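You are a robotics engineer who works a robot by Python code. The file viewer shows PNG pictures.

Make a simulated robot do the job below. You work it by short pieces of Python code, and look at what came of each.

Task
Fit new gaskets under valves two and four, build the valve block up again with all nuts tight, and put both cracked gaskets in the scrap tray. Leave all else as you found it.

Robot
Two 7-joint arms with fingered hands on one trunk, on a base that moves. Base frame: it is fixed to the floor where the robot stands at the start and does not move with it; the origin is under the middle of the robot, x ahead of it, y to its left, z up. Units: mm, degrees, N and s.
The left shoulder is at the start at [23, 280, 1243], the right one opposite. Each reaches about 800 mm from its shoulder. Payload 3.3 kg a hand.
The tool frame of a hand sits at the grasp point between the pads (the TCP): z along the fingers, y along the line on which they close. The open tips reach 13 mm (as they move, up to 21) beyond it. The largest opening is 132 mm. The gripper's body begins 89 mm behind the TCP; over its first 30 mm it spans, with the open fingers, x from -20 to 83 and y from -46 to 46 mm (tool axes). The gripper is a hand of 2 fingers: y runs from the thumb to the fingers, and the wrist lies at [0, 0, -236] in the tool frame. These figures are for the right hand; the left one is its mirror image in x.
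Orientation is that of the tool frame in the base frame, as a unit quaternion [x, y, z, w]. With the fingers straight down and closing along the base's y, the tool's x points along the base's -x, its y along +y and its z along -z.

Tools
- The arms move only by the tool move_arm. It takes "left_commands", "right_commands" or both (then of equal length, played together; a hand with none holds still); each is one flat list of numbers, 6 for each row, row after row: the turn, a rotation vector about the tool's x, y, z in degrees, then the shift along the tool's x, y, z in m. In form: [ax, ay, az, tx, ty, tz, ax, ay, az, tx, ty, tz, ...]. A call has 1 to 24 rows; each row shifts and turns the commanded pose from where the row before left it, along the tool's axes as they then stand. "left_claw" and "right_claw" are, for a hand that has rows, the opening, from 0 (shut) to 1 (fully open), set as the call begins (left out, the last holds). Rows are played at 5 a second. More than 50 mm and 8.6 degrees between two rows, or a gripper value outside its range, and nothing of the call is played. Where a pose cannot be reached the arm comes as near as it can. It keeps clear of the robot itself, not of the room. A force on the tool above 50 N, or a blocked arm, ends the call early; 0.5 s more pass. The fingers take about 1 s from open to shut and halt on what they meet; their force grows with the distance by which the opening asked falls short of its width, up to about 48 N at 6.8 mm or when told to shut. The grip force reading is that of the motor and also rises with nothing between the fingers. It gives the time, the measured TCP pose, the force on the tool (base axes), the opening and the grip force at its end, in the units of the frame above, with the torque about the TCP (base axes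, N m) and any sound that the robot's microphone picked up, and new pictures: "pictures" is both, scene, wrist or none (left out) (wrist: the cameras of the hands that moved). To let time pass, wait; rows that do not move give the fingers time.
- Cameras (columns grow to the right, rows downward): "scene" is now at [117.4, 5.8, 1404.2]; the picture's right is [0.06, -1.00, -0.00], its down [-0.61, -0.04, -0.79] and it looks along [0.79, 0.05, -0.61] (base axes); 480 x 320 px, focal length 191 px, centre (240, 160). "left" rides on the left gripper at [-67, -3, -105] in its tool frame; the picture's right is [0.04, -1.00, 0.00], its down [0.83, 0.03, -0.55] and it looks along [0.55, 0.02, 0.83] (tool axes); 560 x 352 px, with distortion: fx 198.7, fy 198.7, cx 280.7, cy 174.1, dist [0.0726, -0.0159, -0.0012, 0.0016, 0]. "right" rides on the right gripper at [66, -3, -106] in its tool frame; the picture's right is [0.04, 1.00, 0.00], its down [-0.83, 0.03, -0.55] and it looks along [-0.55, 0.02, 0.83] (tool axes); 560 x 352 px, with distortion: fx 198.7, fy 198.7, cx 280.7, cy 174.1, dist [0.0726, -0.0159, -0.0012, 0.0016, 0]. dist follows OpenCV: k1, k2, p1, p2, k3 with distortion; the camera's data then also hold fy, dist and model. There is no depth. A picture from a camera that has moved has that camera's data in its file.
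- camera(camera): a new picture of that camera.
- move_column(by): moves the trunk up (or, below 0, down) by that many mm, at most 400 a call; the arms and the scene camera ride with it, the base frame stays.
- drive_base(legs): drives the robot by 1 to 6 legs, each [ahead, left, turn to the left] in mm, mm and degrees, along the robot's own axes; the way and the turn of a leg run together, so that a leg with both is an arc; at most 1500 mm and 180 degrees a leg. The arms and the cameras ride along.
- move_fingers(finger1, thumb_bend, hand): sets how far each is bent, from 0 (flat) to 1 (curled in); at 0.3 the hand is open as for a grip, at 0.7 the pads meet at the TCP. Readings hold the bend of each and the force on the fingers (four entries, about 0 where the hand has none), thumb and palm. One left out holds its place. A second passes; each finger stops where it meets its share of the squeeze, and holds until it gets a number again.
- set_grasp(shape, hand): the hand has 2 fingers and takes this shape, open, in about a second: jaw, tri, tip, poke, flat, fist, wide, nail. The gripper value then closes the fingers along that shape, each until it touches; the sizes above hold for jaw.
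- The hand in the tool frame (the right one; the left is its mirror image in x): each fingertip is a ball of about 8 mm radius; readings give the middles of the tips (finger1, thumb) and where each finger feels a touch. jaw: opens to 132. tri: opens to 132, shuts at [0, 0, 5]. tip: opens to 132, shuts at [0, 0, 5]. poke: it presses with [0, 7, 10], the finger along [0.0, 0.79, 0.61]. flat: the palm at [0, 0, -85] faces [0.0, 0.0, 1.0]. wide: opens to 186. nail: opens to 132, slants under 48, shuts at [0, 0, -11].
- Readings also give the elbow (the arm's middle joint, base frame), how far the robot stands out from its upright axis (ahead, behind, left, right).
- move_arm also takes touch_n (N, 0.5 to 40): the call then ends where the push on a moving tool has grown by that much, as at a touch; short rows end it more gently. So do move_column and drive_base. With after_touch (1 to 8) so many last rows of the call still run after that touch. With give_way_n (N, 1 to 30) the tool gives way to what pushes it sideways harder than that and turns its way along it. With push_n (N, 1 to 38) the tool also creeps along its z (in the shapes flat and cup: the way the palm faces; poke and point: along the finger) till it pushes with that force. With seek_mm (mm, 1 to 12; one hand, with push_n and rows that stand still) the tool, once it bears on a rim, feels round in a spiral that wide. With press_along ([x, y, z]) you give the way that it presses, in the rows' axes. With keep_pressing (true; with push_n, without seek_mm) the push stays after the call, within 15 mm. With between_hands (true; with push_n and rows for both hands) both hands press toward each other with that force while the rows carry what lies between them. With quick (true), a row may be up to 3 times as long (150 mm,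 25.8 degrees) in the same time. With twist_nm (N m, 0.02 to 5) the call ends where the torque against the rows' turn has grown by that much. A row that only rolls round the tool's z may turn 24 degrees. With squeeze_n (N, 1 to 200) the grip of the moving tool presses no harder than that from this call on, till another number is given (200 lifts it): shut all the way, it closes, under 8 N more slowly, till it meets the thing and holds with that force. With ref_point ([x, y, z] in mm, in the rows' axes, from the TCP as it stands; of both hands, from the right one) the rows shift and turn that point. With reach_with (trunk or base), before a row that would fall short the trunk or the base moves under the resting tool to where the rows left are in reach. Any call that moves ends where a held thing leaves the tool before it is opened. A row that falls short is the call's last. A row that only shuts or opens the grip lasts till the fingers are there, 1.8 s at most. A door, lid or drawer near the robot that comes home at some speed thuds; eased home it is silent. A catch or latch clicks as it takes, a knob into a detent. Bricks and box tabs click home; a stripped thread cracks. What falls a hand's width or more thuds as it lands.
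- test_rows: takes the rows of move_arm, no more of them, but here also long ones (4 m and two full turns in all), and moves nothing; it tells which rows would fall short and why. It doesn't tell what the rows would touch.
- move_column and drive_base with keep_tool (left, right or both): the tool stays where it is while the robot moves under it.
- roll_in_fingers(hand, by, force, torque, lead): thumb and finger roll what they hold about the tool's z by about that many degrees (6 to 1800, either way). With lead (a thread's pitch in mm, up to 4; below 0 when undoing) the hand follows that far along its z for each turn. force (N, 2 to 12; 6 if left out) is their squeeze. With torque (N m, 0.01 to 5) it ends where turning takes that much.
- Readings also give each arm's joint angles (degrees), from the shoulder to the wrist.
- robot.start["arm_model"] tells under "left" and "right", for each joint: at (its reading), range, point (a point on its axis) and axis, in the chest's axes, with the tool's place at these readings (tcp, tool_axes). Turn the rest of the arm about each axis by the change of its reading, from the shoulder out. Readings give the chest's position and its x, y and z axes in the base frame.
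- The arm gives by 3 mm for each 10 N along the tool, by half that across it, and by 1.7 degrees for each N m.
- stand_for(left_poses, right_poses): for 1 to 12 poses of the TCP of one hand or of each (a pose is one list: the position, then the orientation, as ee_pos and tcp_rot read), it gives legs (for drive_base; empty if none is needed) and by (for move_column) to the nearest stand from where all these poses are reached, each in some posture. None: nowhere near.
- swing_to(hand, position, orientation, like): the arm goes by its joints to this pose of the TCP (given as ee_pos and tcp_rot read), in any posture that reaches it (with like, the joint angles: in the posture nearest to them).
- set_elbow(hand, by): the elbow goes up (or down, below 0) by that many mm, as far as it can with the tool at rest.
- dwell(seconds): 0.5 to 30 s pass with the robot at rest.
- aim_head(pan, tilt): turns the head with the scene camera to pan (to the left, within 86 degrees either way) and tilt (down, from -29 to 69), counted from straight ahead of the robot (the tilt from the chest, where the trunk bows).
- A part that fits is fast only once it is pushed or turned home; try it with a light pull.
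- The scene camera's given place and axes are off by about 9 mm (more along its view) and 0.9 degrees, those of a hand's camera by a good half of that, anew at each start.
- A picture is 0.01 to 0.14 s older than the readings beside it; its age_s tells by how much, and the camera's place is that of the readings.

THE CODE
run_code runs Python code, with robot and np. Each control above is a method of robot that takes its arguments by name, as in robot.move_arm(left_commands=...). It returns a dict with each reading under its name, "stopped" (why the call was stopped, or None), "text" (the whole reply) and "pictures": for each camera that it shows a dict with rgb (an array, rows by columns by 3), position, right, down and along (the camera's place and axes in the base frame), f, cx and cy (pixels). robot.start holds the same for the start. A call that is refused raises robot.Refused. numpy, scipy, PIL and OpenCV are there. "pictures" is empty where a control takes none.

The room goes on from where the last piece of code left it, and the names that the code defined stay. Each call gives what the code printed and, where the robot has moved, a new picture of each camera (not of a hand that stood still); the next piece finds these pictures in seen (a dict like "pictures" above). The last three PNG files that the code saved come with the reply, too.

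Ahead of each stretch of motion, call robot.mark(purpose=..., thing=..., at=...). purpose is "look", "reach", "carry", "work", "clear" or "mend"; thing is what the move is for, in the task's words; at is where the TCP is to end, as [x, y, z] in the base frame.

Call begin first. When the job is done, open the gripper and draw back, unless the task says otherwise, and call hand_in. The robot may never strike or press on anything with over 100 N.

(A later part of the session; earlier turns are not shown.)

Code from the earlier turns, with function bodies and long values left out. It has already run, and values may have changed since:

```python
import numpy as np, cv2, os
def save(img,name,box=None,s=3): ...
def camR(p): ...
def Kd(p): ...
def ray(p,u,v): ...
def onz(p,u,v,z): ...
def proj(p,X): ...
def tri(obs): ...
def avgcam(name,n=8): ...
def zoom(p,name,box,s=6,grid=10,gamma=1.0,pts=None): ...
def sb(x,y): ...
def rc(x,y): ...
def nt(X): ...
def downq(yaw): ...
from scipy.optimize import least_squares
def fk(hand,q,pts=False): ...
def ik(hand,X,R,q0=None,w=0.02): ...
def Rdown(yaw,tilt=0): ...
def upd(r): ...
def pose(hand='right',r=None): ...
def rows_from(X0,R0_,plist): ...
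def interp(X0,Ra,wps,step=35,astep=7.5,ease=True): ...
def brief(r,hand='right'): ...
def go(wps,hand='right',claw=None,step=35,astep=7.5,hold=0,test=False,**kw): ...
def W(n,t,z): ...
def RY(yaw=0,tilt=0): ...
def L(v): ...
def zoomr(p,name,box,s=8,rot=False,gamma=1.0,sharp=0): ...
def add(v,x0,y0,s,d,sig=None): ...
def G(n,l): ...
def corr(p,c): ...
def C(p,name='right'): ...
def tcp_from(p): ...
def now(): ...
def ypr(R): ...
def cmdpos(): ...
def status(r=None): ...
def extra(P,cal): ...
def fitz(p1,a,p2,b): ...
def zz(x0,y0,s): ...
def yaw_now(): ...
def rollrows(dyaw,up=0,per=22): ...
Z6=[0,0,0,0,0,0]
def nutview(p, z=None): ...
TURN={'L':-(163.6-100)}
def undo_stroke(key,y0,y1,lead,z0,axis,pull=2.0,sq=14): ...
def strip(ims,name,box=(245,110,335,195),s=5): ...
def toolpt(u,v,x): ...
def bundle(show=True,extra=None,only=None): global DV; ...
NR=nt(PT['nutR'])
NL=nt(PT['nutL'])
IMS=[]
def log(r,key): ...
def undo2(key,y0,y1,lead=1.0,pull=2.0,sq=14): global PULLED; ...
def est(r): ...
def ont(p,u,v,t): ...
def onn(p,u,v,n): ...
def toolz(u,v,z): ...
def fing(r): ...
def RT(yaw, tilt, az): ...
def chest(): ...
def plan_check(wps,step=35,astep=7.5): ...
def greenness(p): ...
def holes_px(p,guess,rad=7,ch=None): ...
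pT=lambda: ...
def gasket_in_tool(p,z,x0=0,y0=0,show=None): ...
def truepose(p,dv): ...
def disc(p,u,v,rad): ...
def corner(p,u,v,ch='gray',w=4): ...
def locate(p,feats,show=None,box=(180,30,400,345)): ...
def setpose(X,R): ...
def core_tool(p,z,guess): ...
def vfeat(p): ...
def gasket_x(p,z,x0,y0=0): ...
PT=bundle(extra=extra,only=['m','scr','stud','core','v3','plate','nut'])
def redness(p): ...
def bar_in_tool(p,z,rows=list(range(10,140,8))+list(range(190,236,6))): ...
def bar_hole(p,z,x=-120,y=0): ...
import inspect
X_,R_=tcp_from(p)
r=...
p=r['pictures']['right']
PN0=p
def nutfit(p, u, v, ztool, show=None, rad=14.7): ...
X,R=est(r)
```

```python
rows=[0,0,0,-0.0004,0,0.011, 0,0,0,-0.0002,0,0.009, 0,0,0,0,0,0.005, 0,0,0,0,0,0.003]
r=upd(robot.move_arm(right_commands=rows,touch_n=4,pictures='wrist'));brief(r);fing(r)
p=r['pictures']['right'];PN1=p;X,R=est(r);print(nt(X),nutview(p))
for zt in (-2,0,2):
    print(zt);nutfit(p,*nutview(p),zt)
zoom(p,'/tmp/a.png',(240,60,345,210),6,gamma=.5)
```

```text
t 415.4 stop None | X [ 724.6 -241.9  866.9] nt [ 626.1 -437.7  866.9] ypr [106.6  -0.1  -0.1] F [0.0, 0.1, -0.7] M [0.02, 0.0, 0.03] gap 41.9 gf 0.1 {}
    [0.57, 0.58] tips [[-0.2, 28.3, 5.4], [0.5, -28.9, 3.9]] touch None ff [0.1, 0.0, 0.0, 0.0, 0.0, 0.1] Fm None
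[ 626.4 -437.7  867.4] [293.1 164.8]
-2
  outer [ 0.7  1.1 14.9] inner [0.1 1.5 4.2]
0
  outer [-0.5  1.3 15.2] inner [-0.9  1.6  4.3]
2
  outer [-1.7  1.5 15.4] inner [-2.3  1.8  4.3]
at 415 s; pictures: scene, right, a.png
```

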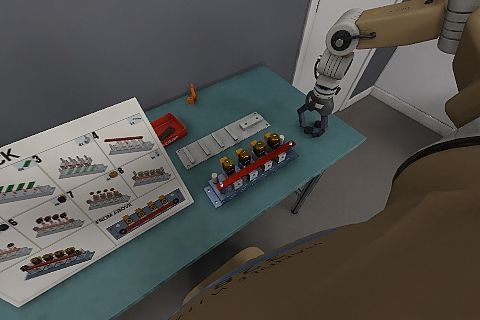

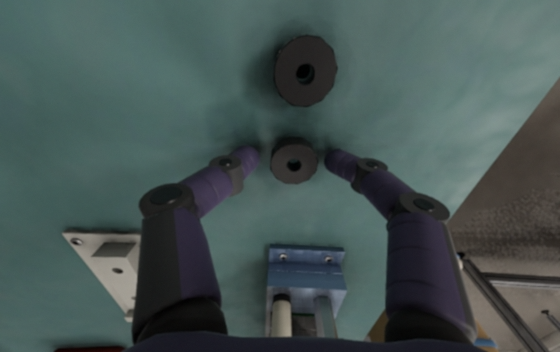

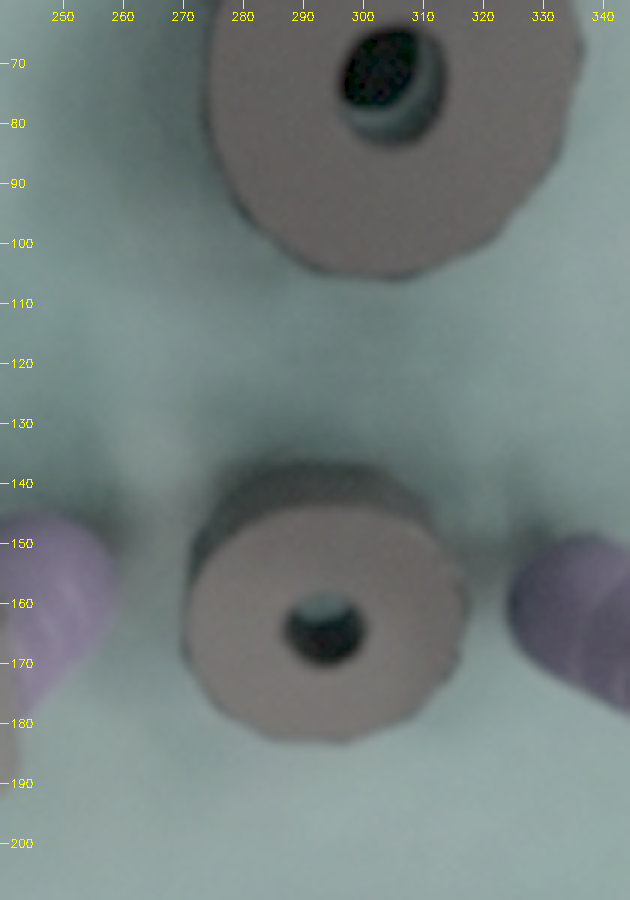

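```python
r=upd(robot.move_arm(right_commands=[0,0,0,-0.0006,0.001,0.001]+Z6*2,right_claw=0.0,squeeze_n=14,pictures='wrist'));brief(r);fing(r)
p=r['pictures']['right'];PN2=p;X,R=est(r);print(nt(X),nutview(p))
for zt in (-2,0):
    print(zt);nutfit(p,*nutview(p),zt)
zoom(p,'/tmp/a.png',(240,110,345,210),8,gamma=.5)
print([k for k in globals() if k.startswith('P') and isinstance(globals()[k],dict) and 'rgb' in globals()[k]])
```

```text
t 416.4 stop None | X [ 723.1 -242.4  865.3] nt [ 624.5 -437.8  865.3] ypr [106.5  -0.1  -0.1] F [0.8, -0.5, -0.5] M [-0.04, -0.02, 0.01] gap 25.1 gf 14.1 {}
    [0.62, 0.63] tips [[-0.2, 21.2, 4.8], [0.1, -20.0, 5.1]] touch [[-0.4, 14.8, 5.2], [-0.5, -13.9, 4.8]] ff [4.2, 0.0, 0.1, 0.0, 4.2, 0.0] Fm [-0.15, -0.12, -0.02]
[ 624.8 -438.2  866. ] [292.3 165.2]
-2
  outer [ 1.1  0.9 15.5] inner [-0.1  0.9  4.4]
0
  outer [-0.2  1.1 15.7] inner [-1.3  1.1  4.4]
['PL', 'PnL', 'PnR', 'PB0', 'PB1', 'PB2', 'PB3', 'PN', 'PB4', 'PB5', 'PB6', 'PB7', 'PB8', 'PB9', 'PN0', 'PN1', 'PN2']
at 416 s; pictures: scene, right, a.png
```

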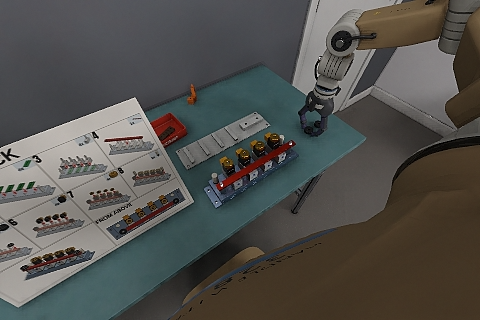

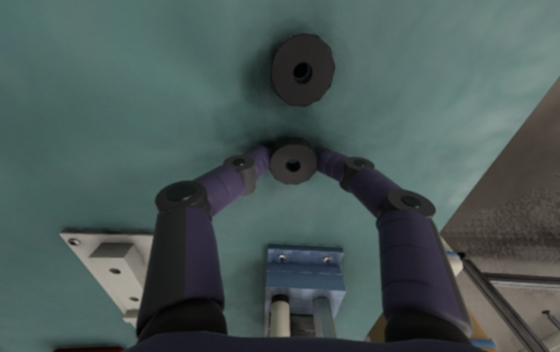

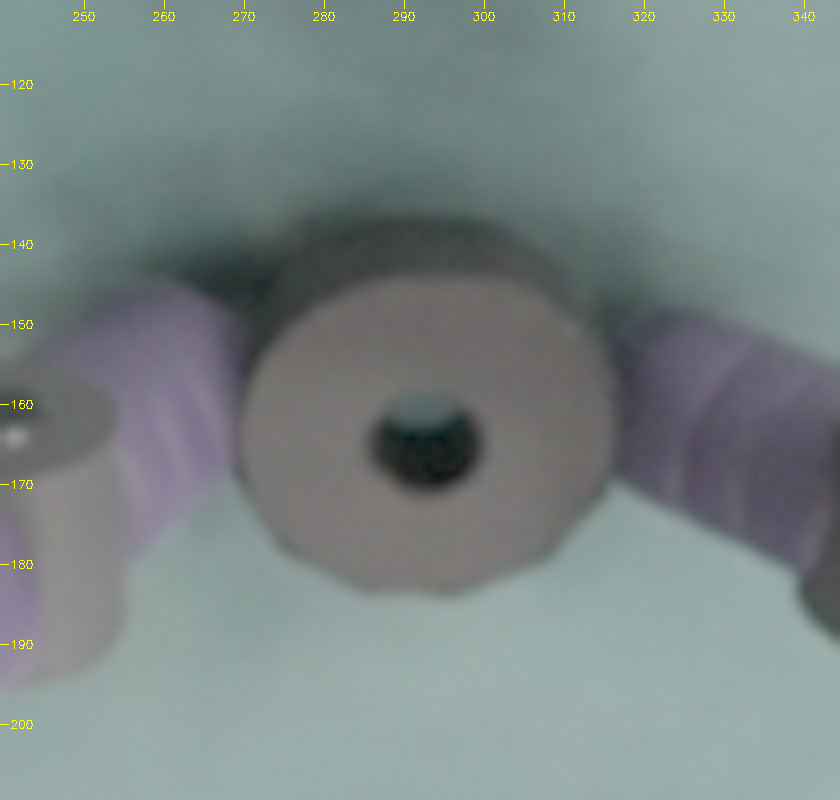

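```python
robot.mark(purpose='carry',thing='right clamp nut',at=W(588.7,-298.5,942).tolist())
r=go([(W(624.8,-438,880),RY(90),8),(W(620,-425,935),RY(95),30),(W(602,-360,982),RY(105),30),(W(590,-308,988),RY(112),25),(W(588.7,-298.5,984),RY(114),10)],hold=1,pictures='both');fing(r)
p=r['pictures']['right'];PN3=p;X,R=est(r);print(nt(X),ypr(R),nutview(p))
nutfit(p,*nutview(p),0)
q=C(p)
pts=proj(q,[PT[k] for k in ['studR','silR','core4','core3','mR','mF','v3b','v3a']]);print(pts)
zoom(p,'/tmp/a.png',(180,60,400,300),4,gamma=.6,pts=pts)
zoom(p,'/tmp/b.png',(260,100,330,190),10,gamma=.6)
```

```text
t 419.2 stop None | X [ 649.7 -117.1  983.3] nt [ 589.7 -296.8  983.3] ypr [129.9   0.4   0.3] F [0.1, -0.5, -0.1] M [0.02, 0.01, 0.02] gap 25.5 gf 13.9 {}
    [0.63, 0.63] tips [[0.4, 20.7, 4.8], [0.0, -19.1, 4.0]] touch [[0.6, 15.4, 5.4], [-0.7, -13.4, 4.4]] ff [12.1, 0.0, 0.0, 0.0, 12.0, 0.0] Fm None
[ 589.6 -297.5  983.8] [113.7   0.3   0.3] [292.7 167. ]
  outer [-1.4  1.2 15.3] inner [-2.4  1.1  4.3]
[[288.9 130.7]
 [250.  106.4]
 [234.6 168.5]
 [215.9 209.7]
 [248.   70.6]
 [313.  106.9]
 [267.8 191.3]
 [259.  206.7]]
at 419 s; pictures: scene, right, a.png, b.png
```

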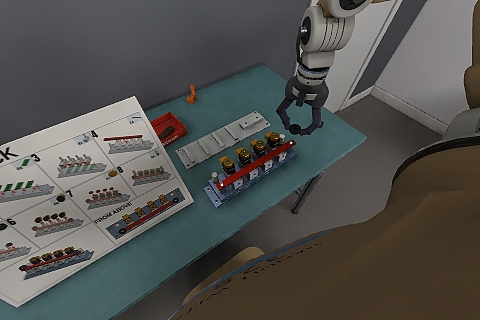

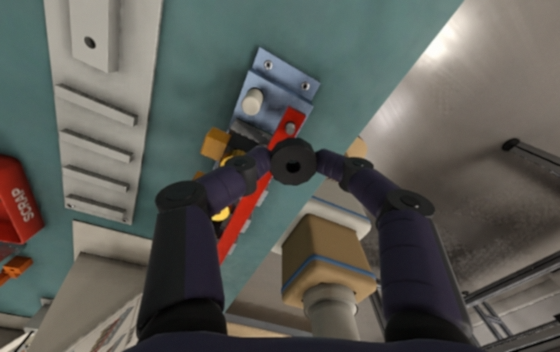

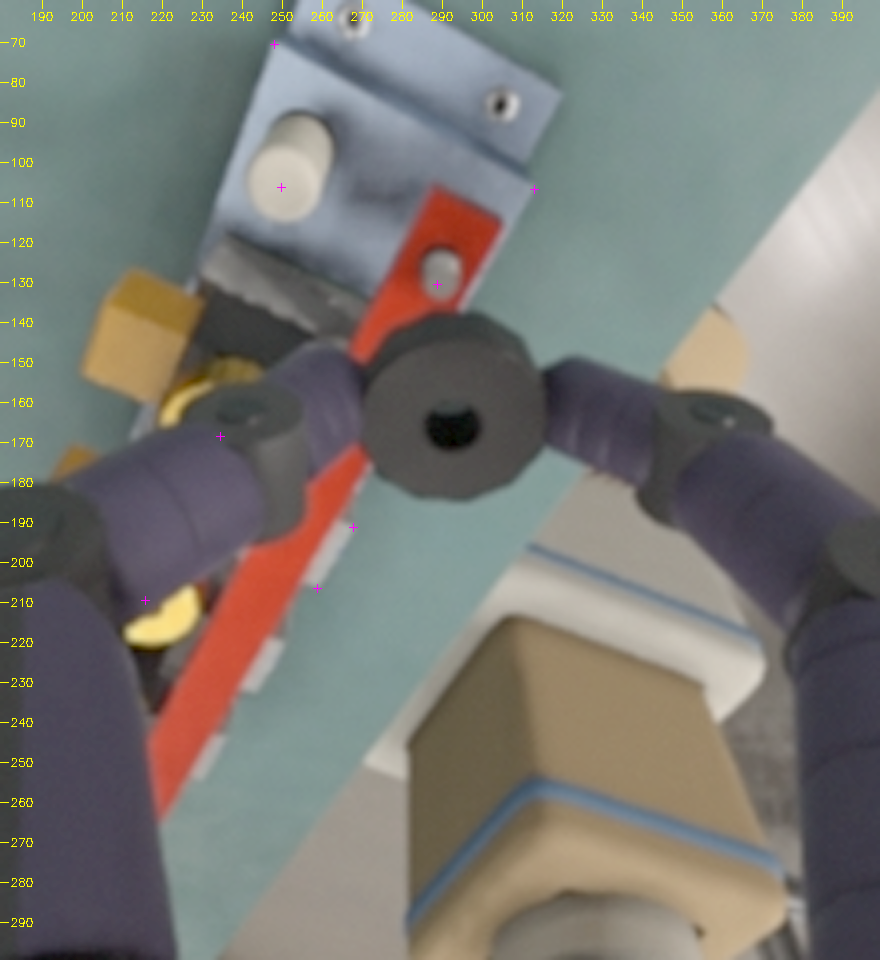

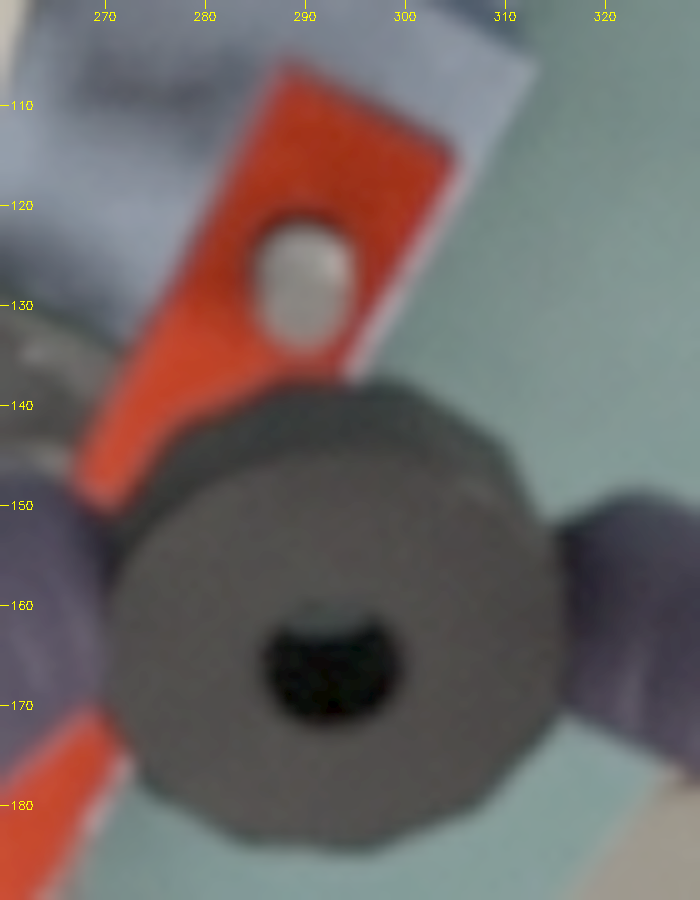

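```python
try:
    Xl,Rl=locate(PN3,{'mR':'c','mF':'c','silR':7.5},show='/tmp/a.png',box=(220,50,340,150))
except Exception as e: print(e)
for z in (52,54,56): print(z,toolz(289.8,130.7,z),toolz(289.9,126.6,z+10))
q=C(PN3)
print(nt(onz(q,289.8,130.7,930)),nt(onz(q,289.9,126.6,920)))
print(NL,NR)
print(robot.start['text'][-1500:] if 'text' in robot.start else '')
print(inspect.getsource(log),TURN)
```

```text
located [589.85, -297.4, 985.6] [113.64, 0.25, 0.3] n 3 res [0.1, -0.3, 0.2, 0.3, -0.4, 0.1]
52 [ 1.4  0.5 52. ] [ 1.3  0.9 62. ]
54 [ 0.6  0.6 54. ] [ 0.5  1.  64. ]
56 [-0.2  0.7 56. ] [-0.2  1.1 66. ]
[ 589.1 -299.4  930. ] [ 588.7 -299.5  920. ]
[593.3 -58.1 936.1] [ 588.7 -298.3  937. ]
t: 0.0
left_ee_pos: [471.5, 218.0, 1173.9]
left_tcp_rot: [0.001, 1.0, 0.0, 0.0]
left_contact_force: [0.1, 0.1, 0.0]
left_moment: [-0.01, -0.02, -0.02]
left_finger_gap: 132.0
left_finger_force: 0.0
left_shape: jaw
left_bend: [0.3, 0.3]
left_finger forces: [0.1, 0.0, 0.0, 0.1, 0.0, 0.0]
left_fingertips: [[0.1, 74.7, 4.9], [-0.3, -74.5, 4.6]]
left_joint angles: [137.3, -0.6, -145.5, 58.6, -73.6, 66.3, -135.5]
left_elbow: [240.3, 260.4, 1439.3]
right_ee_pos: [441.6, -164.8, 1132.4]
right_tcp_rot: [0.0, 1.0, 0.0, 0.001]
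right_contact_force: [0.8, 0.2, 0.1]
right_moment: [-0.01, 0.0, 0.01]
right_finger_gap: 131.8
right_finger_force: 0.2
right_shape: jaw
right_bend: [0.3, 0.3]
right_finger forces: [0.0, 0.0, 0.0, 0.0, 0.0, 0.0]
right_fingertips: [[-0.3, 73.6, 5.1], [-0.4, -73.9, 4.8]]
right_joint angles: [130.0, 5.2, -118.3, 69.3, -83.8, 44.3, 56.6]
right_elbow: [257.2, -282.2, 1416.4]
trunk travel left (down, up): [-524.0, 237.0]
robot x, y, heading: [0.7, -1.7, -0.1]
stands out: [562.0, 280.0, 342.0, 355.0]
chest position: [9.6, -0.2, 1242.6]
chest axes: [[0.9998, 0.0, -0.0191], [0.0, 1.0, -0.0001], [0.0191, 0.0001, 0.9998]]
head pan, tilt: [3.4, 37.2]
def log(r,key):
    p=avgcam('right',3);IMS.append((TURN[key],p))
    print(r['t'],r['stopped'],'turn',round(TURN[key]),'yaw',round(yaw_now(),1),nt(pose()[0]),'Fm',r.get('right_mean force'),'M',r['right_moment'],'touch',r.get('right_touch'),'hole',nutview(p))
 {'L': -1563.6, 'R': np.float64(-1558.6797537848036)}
at 419 s; pictures: a.png
```

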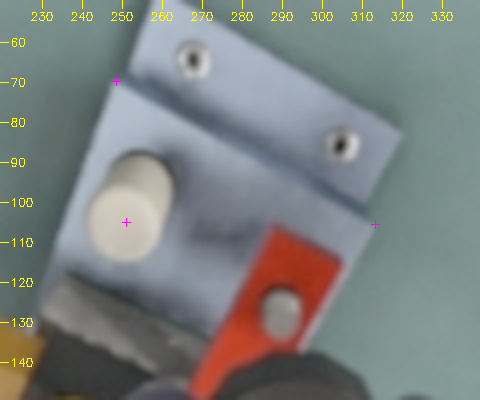

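```python
Xl,Rl=locate(PN3,{'mR':'c','mF':'c','silR':7.5})
Xl[2]=984.5;setpose(Xl,Rl)
Rn=RY(114)
r=go([(W(590.4,-299.9,962),Rn,12),(W(590.4,-299.9,952),Rn,5)],hold=1,pictures='wrist',touch_n=3);fing(r)
p=r['pictures']['right'];PN4=p;X,R=est(r);print(nt(X),ypr(R),nutview(p))
Xl,Rl=locate(p,{'mR':'c','mF':'c','silR':7.5},show='/tmp/a.png',box=(200,50,360,200))
nutfit(p,*nutview(p),-1)
```

```text
located [589.85, -297.4, 985.6] [113.64, 0.25, 0.3] n 3 res [0.1, -0.3, 0.2, 0.3, -0.4, 0.1]
t 420.9 stop None | X [ 650.5 -118.2  950.5] nt [ 590.1 -298.1  950.5] ypr [130.7  -0.2  -0.1] F [1.0, -1.1, -0.8] M [0.0, 0.0, -0.03] gap 25.5 gf 14.0 {}
    [0.63, 0.63] tips [[0.4, 20.7, 4.8], [0.0, -19.1, 4.0]] touch [[0.1, 15.6, 4.6], [-0.1, -14.2, 4.4]] ff [12.1, 0.1, 0.1, 0.1, 12.0, 0.0] Fm None
[ 590.  -298.5  951. ] [114.1  -0.1  -0.1] [292.8 166.6]
  located [589.49, -299.27, 952.22] [114.1, -0.12, -0.09] n 3 res [0.1, -0.7, -0.0, -0.1, -0.1, 7.0]
  outer [-0.4  1.1 15.5] inner [-1.4  1.   4.5]
at 421 s; pictures: scene, right, a.png
```

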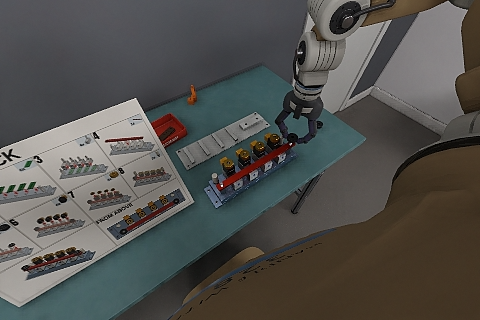

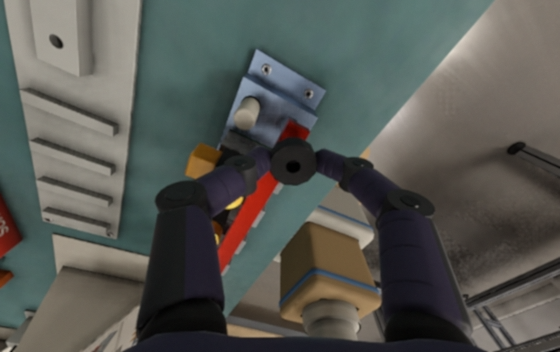

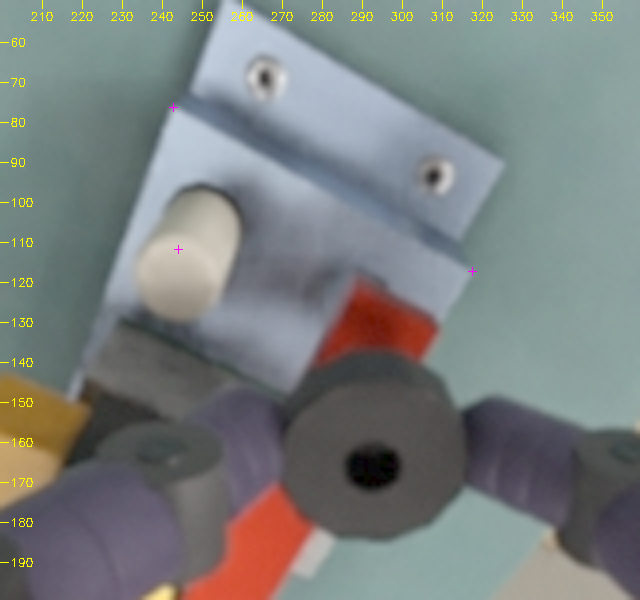

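```python
setpose(W(589.7,-299.1,951.5),Rl)
r=go([(W(590.3,-299.8,949),Rn,3),(W(590.3,-299.8,938.5),Rn,1.3)],pictures='wrist',touch_n=3);fing(r)
p=r['pictures']['right'];PN5=p;X,R=est(r);print(nt(X),ypr(R),nutview(p))
Xl,Rl=locate(p,{'mR':'c','mF':'c'},show='/tmp/a.png',box=(200,50,360,200))
nutfit(p,*nutview(p),-1)
zoom(p,'/tmp/b.png',(255,110,335,200),10,gamma=.5)
print([(round(a),) for a,b in IMS])
```

```text
t 423.2 stop stopped in row 9 (right hand): the force on the tool changed by as much as was asked; the commanded pose now lies on the row's line, as far along as the tool got | X [ 651.1 -119.7  940.7] nt [ 590.3 -299.7  940.7] ypr [130.7  -0.2  -0.1] F [-1.0, 0.9, 0.0] M [0.03, 0.02, -0.02] gap 25.7 gf 13.6 {}
    [0.63, 0.63] tips [[0.4, 20.7, 4.8], [0.0, -19.1, 4.0]] touch [[0.2, 14.6, 5.2], [0.4, -14.0, 4.1]] ff [12.3, 0.0, 0.1, 0.0, 12.4, 0.0] Fm None
[ 590.1 -299.2  941.4] [114.1  -0.2  -0.1] [292.8 166.7]
  located [590.21, -299.83, 941.91] [114.07, -0.15, -0.06] n 2 res [0.1, -0.4, -0.1, 0.3]
  outer [-1.5  1.  14.8] inner [-1.1  1.   4.6]
[(-119,), (-239,), (-359,), (-479,), (-599,), (-719,), (-839,), (-959,), (-1079,), (-1199,), (-1319,), (-1439,), (-1559,)]
at 423 s; pictures: scene, right, a.png, b.png
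```

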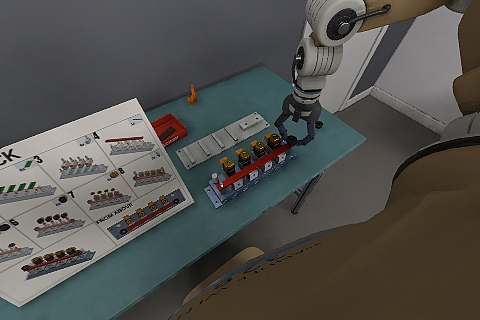

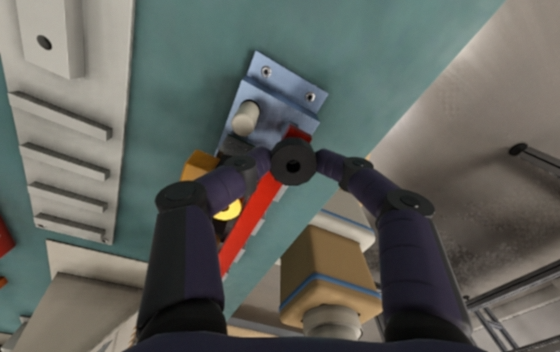

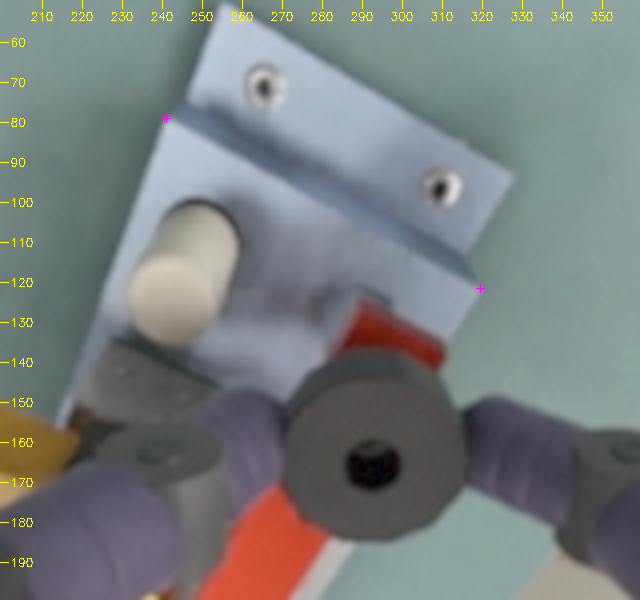

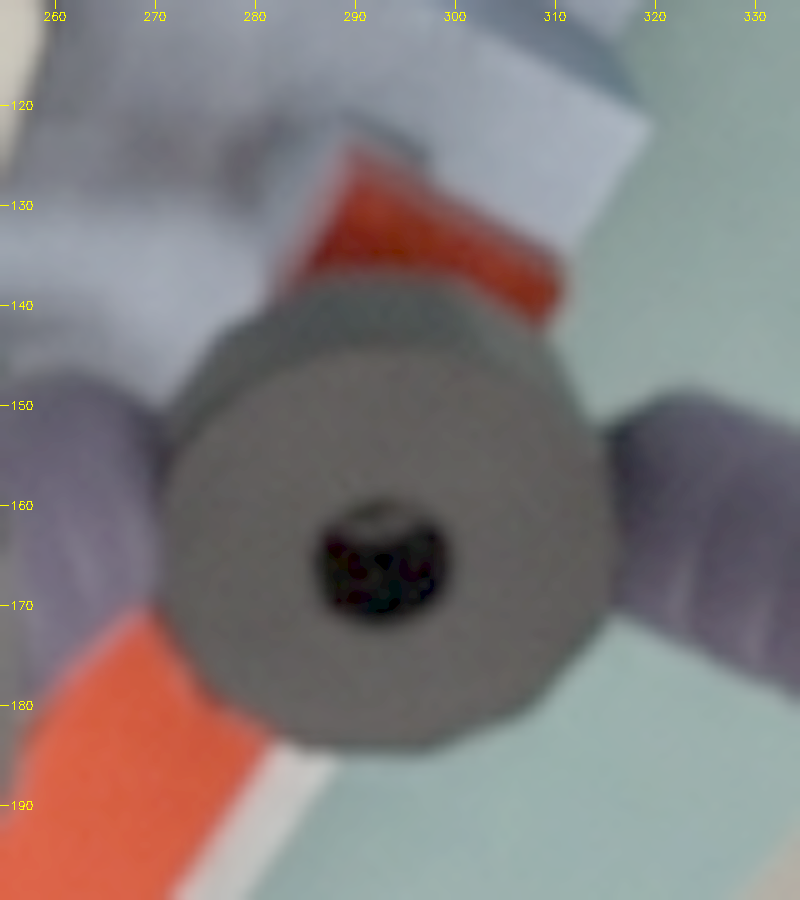

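```python
robot.mark(purpose='work',thing='right clamp nut',at=W(589,-299,937).tolist())
ON={'R':0,'L':0};IM2=[]
def log2(r,key):
    p=avgcam('right',3);IM2.append((key,ON[key],p))
    print(r['t'],(r['stopped'] or '')[:70],'turn',round(ON[key]),'yaw',round(yaw_now(),1),nt(pose()[0]).round(1),'F',r['right_contact_force'],'M',r['right_moment'],'touch',r.get('right_touch'),'gap',r['right_finger_gap'],'hole',nutview(p),{k:v for k,v in r.items() if 'sound' in k or 'heard' in k})
y0=yaw_now()
try:
    r=upd(robot.move_arm(right_commands=Z6*2+rollrows(-120,0,20),push_n=4,twist_nm=0.15,ref_point=[-1.2,0.8,0],pictures='wrist'))
except robot.Refused as e:
    print('refused',e)
else:
    ON['R']+=y0-yaw_now();log2(r,'R');print(r['text'][:400])
    zoom(r['pictures']['right'],'/tmp/a.png',(230,100,360,220),7,gamma=.5)
```

```text
425.3  turn 120 yaw -6.2 [ 587.3 -298.9  937.9] F [1.4, 1.2, 3.2] M [0.05, 0.02, 0.03] touch [[-0.8, 15.2, 4.8], [0.6, -13.6, 3.1]] gap 25.6 hole [292.6 165.9] {}
t: 425.3
left_ee_pos: [432.5, 494.4, 1190.5]
left_tcp_rot: [-0.144, 0.99, -0.001, 0.0]
left_contact_force: [-0.9, 0.8, -0.4]
left_moment: [0.0, 0.0, 0.0]
left_finger_gap: 132.0
left_finger_force: 0.0
left_shape: jaw
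left_bend: [0.3, 0.3]
left_finger forces: [0.0, 0.0, 0.0, 0.0, 0.1, 0.0]
left_fingertips: [[0.1, 74.7, 4.9], [-0.3, -74.5, 4.6]]
left_joint angles: [161.1, 37.3, -119.5, 124.1, -75.6,
at 425 s; pictures: scene, right, a.png
```

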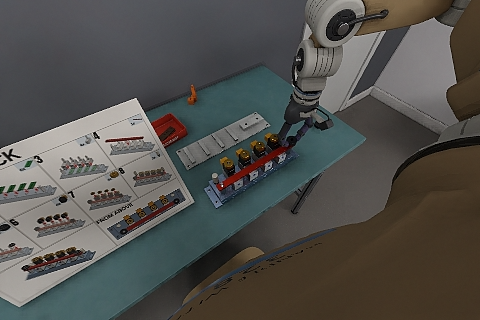

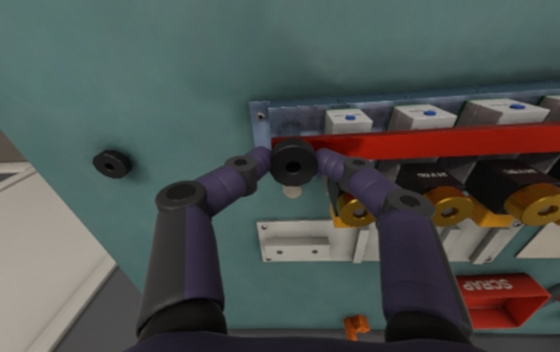

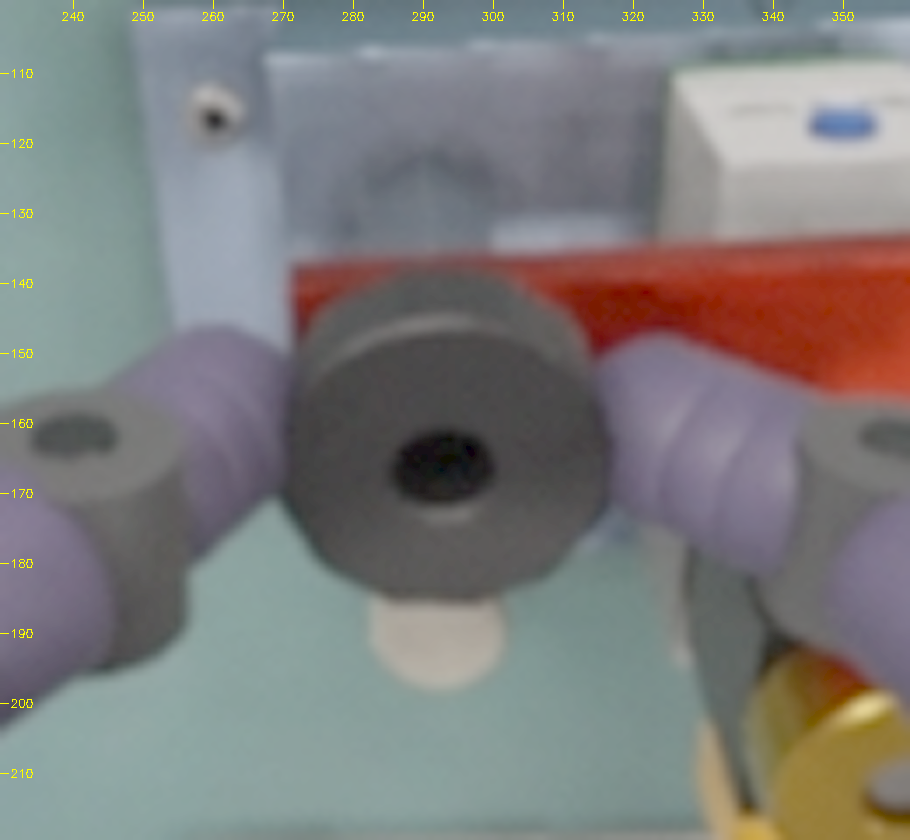

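```python
X,R=now();print(nt(X))
PRE=1.3
def do2(key,y0,y1,shift=(0,0,0),lead=1.0,pre=0.8,sq=14,tw=0.12,pics=None):
    # return stroke (open) from the present yaw up to y0, then grip and turn clockwise to y1
    global PRE
    ya=yaw_now()
    first=[0,0,0,shift[0]/1000,shift[1]/1000,(shift[2]-PRE)/1000]
    r=upd(robot.move_arm(right_commands=first+rollrows(y0-ya,0),right_claw=37/132))
    ya=yaw_now()
    kw={'pictures':pics} if pics else {}
    r=upd(robot.move_arm(right_commands=Z6+rollrows(y1-y0,-(lead*(y0-y1)/360+pre)),right_claw=0.0,squeeze_n=sq,twist_nm=tw,**kw));PRE=pre
    ON[key]+=ya-yaw_now();log2(r,key);return r
r=do2('R',114,-6,shift=(-1.0,0.6,0))
X,R=now();print(nt(X))
```

```text
[ 587.3 -300.5  939.8]
429.7  turn 241 yaw -6.1 [ 589.2 -298.7  938.4] F [-1.4, 2.3, 0.7] M [0.04, 0.0, 0.06] touch [[0.8, 14.4, 4.9], [0.9, -14.0, 4.0]] gap 24.5 hole [292.8 167.2] {}
[ 586.5 -298.1  937.7]
at 430 s; pictures: scene
```

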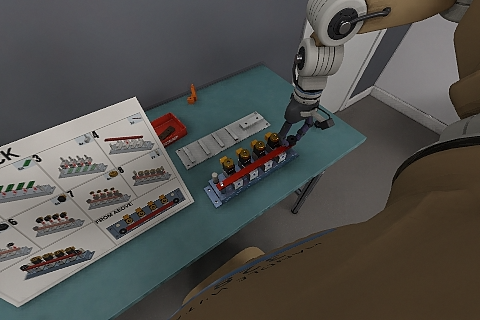

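```python
p=IM2[-1][2]
for zt in (-4,-3,-2,-1): print(zt,toolz(*nutview(p),zt))
zoom(IM2[-1][2],'/tmp/a.png',(230,100,360,220),7,gamma=.5)
zoom(IMS[0][1],'/tmp/b.png',(230,100,360,220),7,gamma=.5)
for a,b in IMS: print(round(a),nt(tcp_from(b)[0]).round(1),ypr(tcp_from(b)[1]).round(1),nutview(b))
```

```text
-4 [-0.1  0.8 -4. ]
-3 [-0.8  0.9 -3. ]
-2 [-1.4  1.  -2. ]
-1 [-2.   1.1 -1. ]
-119 [ 590.5 -299.3  935.2] [113.9  -0.2   0. ] [292.9 166.3]
-239 [ 589.8 -299.1  937.5] [113.8  -0.4   0.1] [291.6 165.1]
-359 [ 589.6 -298.7  937.9] [113.7  -0.1  -0.2] [292.1 164.8]
-479 [ 589.3 -299.1  938.3] [113.9  -0.4   0.1] [292.1 166.1]
-599 [ 588.4 -298.3  937.5] [113.6  -0.3   0.2] [291.9 164.3]
-719 [ 589.5 -299.8  941.5] [113.8  -0.4   0.2] [291.1 163.8]
-839 [ 589.3 -300.3  942. ] [113.6  -0.4   0.3] [290.6 164.2]
-959 [ 590.8 -299.6  939.7] [113.9  -0.3   0.2] [291.6 164.7]
-1079 [ 589.3 -298.7  942.4] [113.8  -0.2   0.2] [291.4 164.5]
-1199 [ 590.1 -299.6  943.2] [113.8  -0.2   0.1] [291.  164.1]
-1319 [ 590.1 -299.6  943.4] [114.   -0.2   0. ] [290.9 164.2]
-1439 [ 588.8 -299.   945.9] [114.   -0.2   0.1] [290.9 164.6]
-1559 [ 590.1 -299.5  944.4] [113.8  -0.3   0.2] [292.1 165.8]
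at 430 s; pictures: a.png, b.png
```

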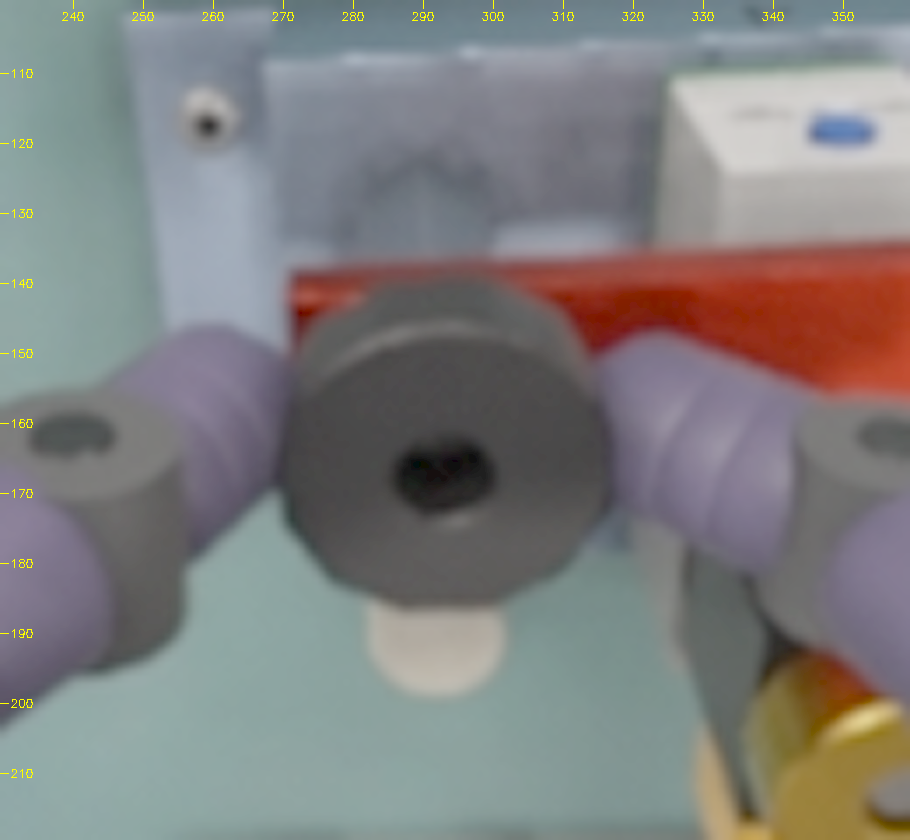

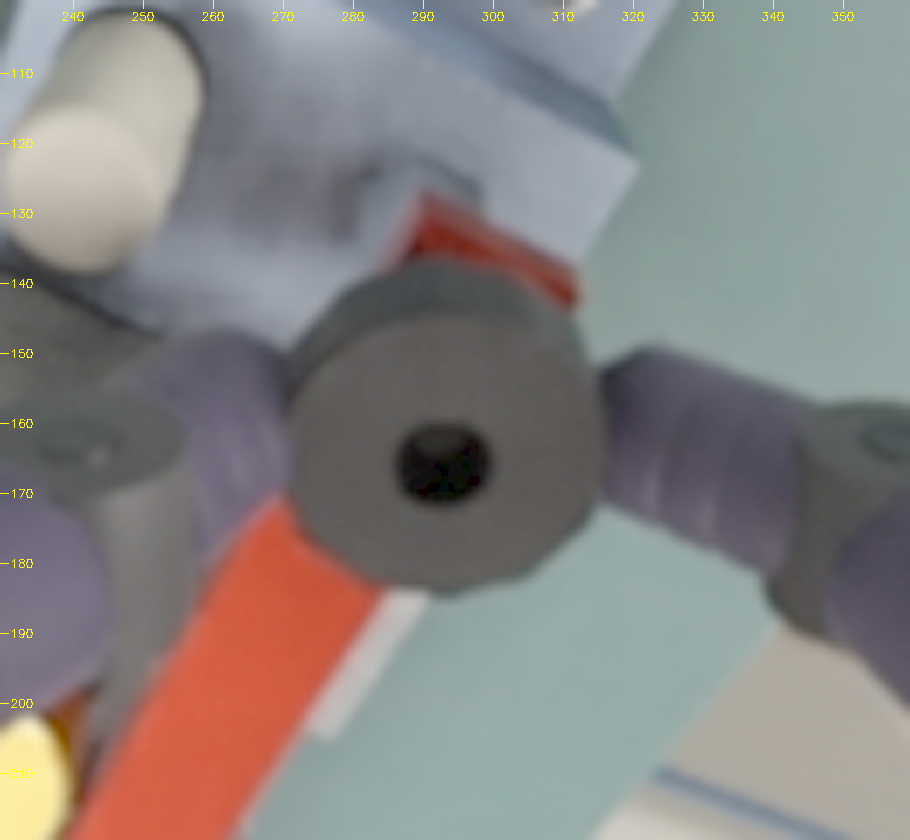

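```python
for i in range(4):
    r=do2('R',114,-6,shift=(-0.7,0.4,-0.6) if i==0 else (0,0,-0.2),pics='wrist' if i==3 else None)
    if r['stopped']: break
X,R=now();print(nt(X))
zoom(IM2[-1][2],'/tmp/a.png',(230,100,360,220),7,gamma=.5)
```

```text
434.3  turn 361 yaw -5.7 [ 587.7 -296.2  938.1] F [-7.3, 2.8, 0.1] M [0.04, 0.05, 0.05] touch [[-0.9, 15.3, 4.4], [-1.1, -15.1, 3.7]] gap 26.2 hole [290.8 169.1] {}
438.7  turn 482 yaw -6.4 [ 587.7 -298.7  936.9] F [-4.3, -0.1, -0.1] M [-0.03, 0.01, 0.04] touch [[-1.4, 15.3, 5.5], [-1.2, -13.5, 3.1]] gap 26.2 hole [292.7 168.4] {}
443.1  turn 602 yaw -5.7 [ 587.6 -299.   936.2] F [-3.5, 0.9, 2.1] M [0.03, -0.01, 0.02] touch [[-0.1, 14.9, 5.9], [0.0, -14.6, 4.2]] gap 24.7 hole [292.1 167.9] {}
447.3  turn 722 yaw -6.1 [ 587.4 -298.3  937.4] F [-3.1, 0.4, 2.2] M [0.06, 0.01, 0.03] touch [[-0.4, 14.7, 4.6], [-0.4, -13.5, 4.1]] gap 24.2 hole [292.  167.4] {}
[ 587.2 -299.2  938.2]
at 447 s; pictures: scene, a.png
```

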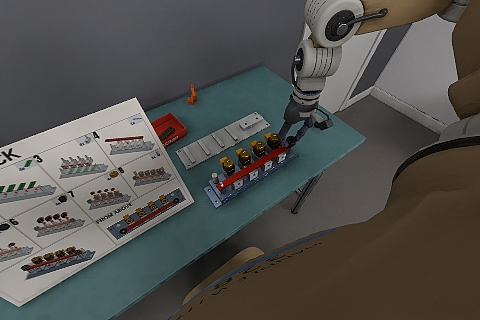

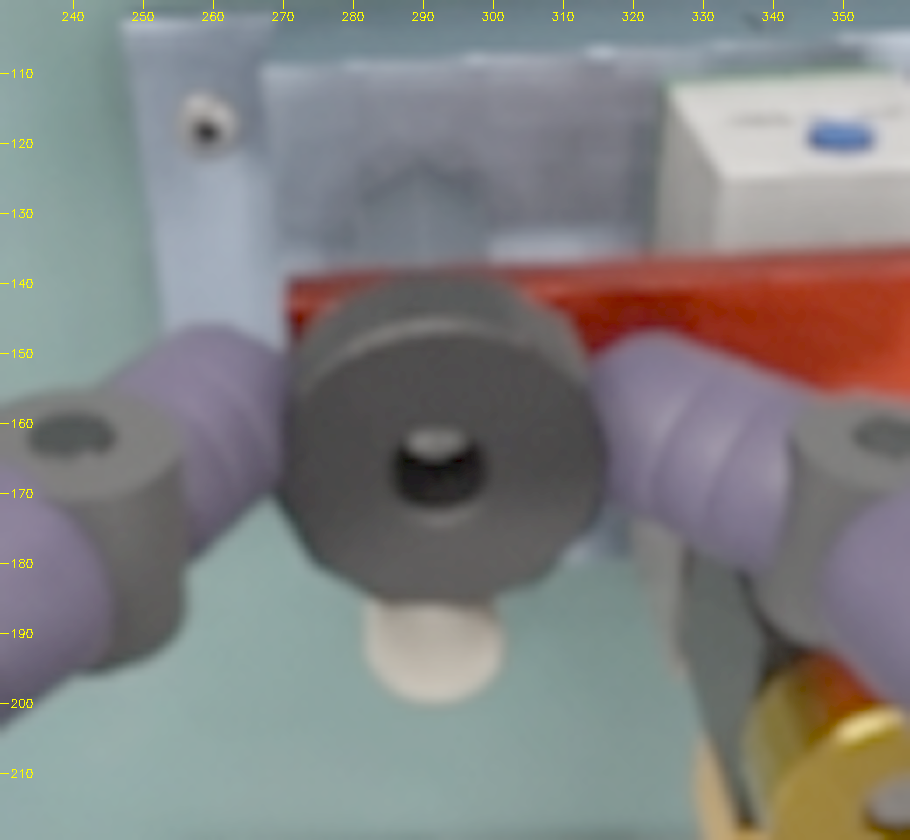

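```python
for i in range(8):
    r=do2('R',114,-6,shift=(0.4,0,-0.2) if i==0 else (0,0,-0.25),tw=0.10)
    if r['stopped'] or r['right_moment'][2]>0.11: break
X,R=now();print(nt(X))
zoom(IM2[-1][2],'/tmp/a.png',(230,100,360,220),7,gamma=.5)
```

```text
451.5  turn 842 yaw -6.1 [ 587.5 -298.3  937.1] F [-2.3, 1.7, -0.3] M [0.03, 0.02, 0.05] touch [[0.3, 13.9, 5.2], [-0.5, -15.2, 3.8]] gap 25.0 hole [291.3 167. ] {}
455.9  turn 963 yaw -6.2 [ 588.5 -299.2  936.9] F [-1.4, 3.4, 1.0] M [0.08, 0.02, 0.02] touch [[-0.1, 14.9, 5.0], [0.0, -13.1, 4.1]] gap 24.9 hole [291.6 167. ] {}
460.3  turn 1083 yaw -6.1 [ 589.6 -298.2  937.6] F [-0.5, 4.2, 0.1] M [0.04, 0.01, 0.02] touch [[-0.3, 14.2, 4.6], [1.1, -14.4, 3.9]] gap 23.9 hole [292.  166.2] {}
464.7  turn 1204 yaw -5.7 [ 588.4 -300.4  936.4] F [-3.5, 1.4, -0.2] M [0.05, 0.0, 0.0] touch [[-0.5, 14.7, 4.6], [-0.6, -14.3, 3.1]] gap 24.5 hole [291.7 167.1] {}
468.9  turn 1324 yaw -6.1 [ 587.  -297.3  936.6] F [-5.2, 2.1, 0.5] M [0.06, 0.07, 0.04] touch [[-1.8, 14.6, 4.5], [-1.3, -16.9, 3.6]] gap 26.4 hole [289.9 168.3] {}
473.1  turn 1444 yaw -5.9 [ 587.7 -298.9  936.6] F [-4.8, 1.3, -0.8] M [0.02, 0.02, 0.04] touch [[-0.9, 15.2, 4.4], [-2.5, -13.0, 4.3]] gap 23.8 hole [291.7 168.3] {}
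477.7 stopped in row 7 (right hand): the torque grew by the amount asked; th turn 1561 yaw -2.4 [ 589.7 -298.6  936.6] F [-0.3, 0.3, 1.5] M [0.04, 0.01, 0.09] touch [[0.3, 13.7, 4.7], [0.1, -15.6, 3.9]] gap 24.5 hole [290.9 165.5] {}
[ 589.1 -298.6  936.4]
at 478 s; pictures: scene, right, a.png
```

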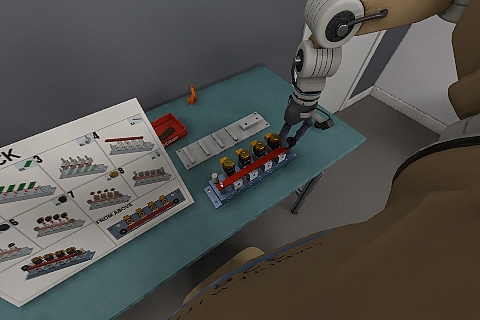

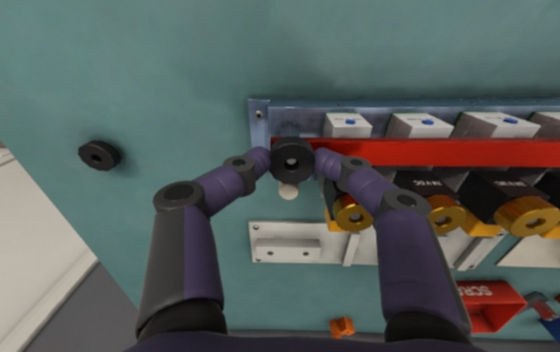

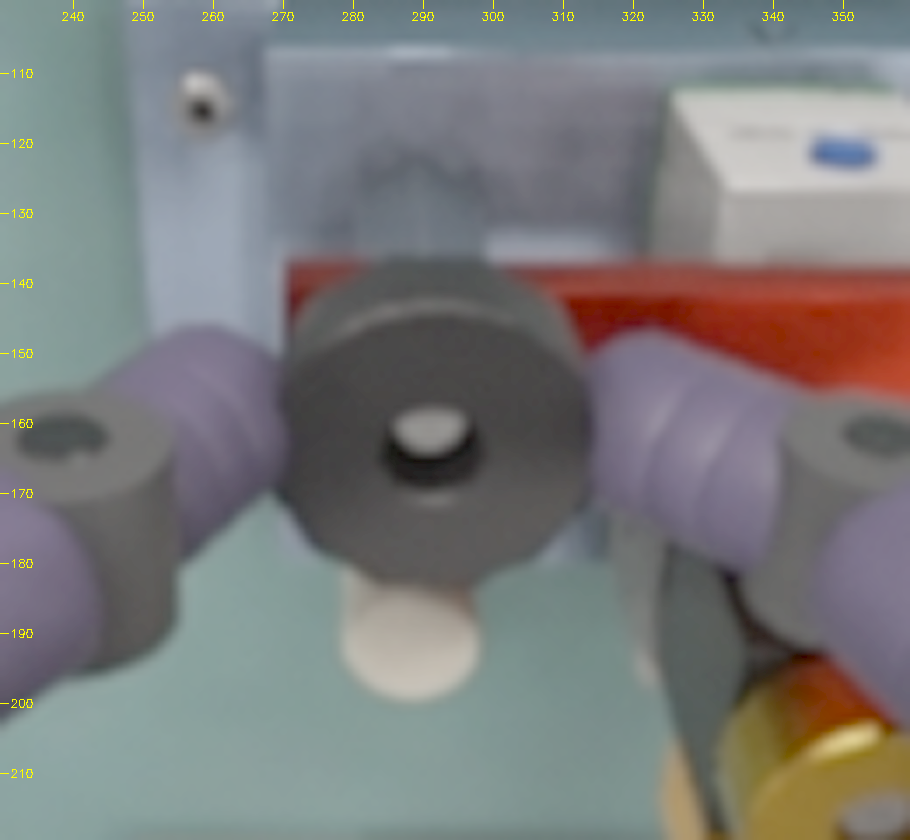

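```python
for p_,u,v in ((PN0,298.6,67.5),(PN1,304.8,73.6)):
    print(nt(onz(C(p_),u,v,866.5)))
RGRIP=(W(589.1,-298.8,936.6))
robot.mark(purpose='clear',thing='right clamp nut',at=W(589,-299,965).tolist())
X,R=est(r)
r=upd(robot.move_arm(right_commands=[0,0,0,0,0,-0.0006]+Z6,right_claw=38/132));brief(r)
robot.mark(purpose='reach',thing='left clamp nut',at=W(623.5,-488.3,866).tolist())
X,R=est(r)
r=go([(W(589,-298.8,945),RY(-2),8),(W(589,-303,968),RY(6),20),(W(602,-385,965),RY(45),30),(W(619,-470,935),RY(82),30),(W(623.3,-487,905),RY(90),20),(W(623.5,-488.3,893),RY(90),12)],claw=42/132,hold=1,pictures='both',astep=8.2);fing(r)
p=r['pictures']['right'];PM0=p;X,R=est(r);print(nt(X))
zoom(p,'/tmp/a.png',(240,100,345,210),7,gamma=.5)
zoom(r['pictures']['scene'],'/tmp/b.png',(190,100,340,220),7,gamma=.7)
```

```text
[ 622.9 -488.6  866.5]
[ 623.7 -487.8  866.5]
t 478.9 stop None | X [ 649.9 -118.9  937.4] nt [ 589.4 -298.6  937.4] ypr [14.  -0.   0.1] F [-0.2, -0.1, 1.3] M [-0.01, -0.02, -0.01] gap 36.6 gf 0.0 {}
t 483.1 stop None | X [ 737.3 -291.2  891.3] nt [ 624.2 -488.6  891.3] ypr [106.4  -0.1   0.1] F [-0.6, -1.0, 0.1] M [0.02, -0.03, 0.01] gap 40.0 gf 0.1 {}
    [0.57, 0.58] tips [[0.7, 29.6, 5.3], [0.2, -29.2, 5.1]] touch None ff [0.0, 0.0, 0.0, 0.1, 0.0, 0.0] Fm None
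[ 623.7 -488.3  891.4]
at 483 s; pictures: scene, right, a.png, b.png
```

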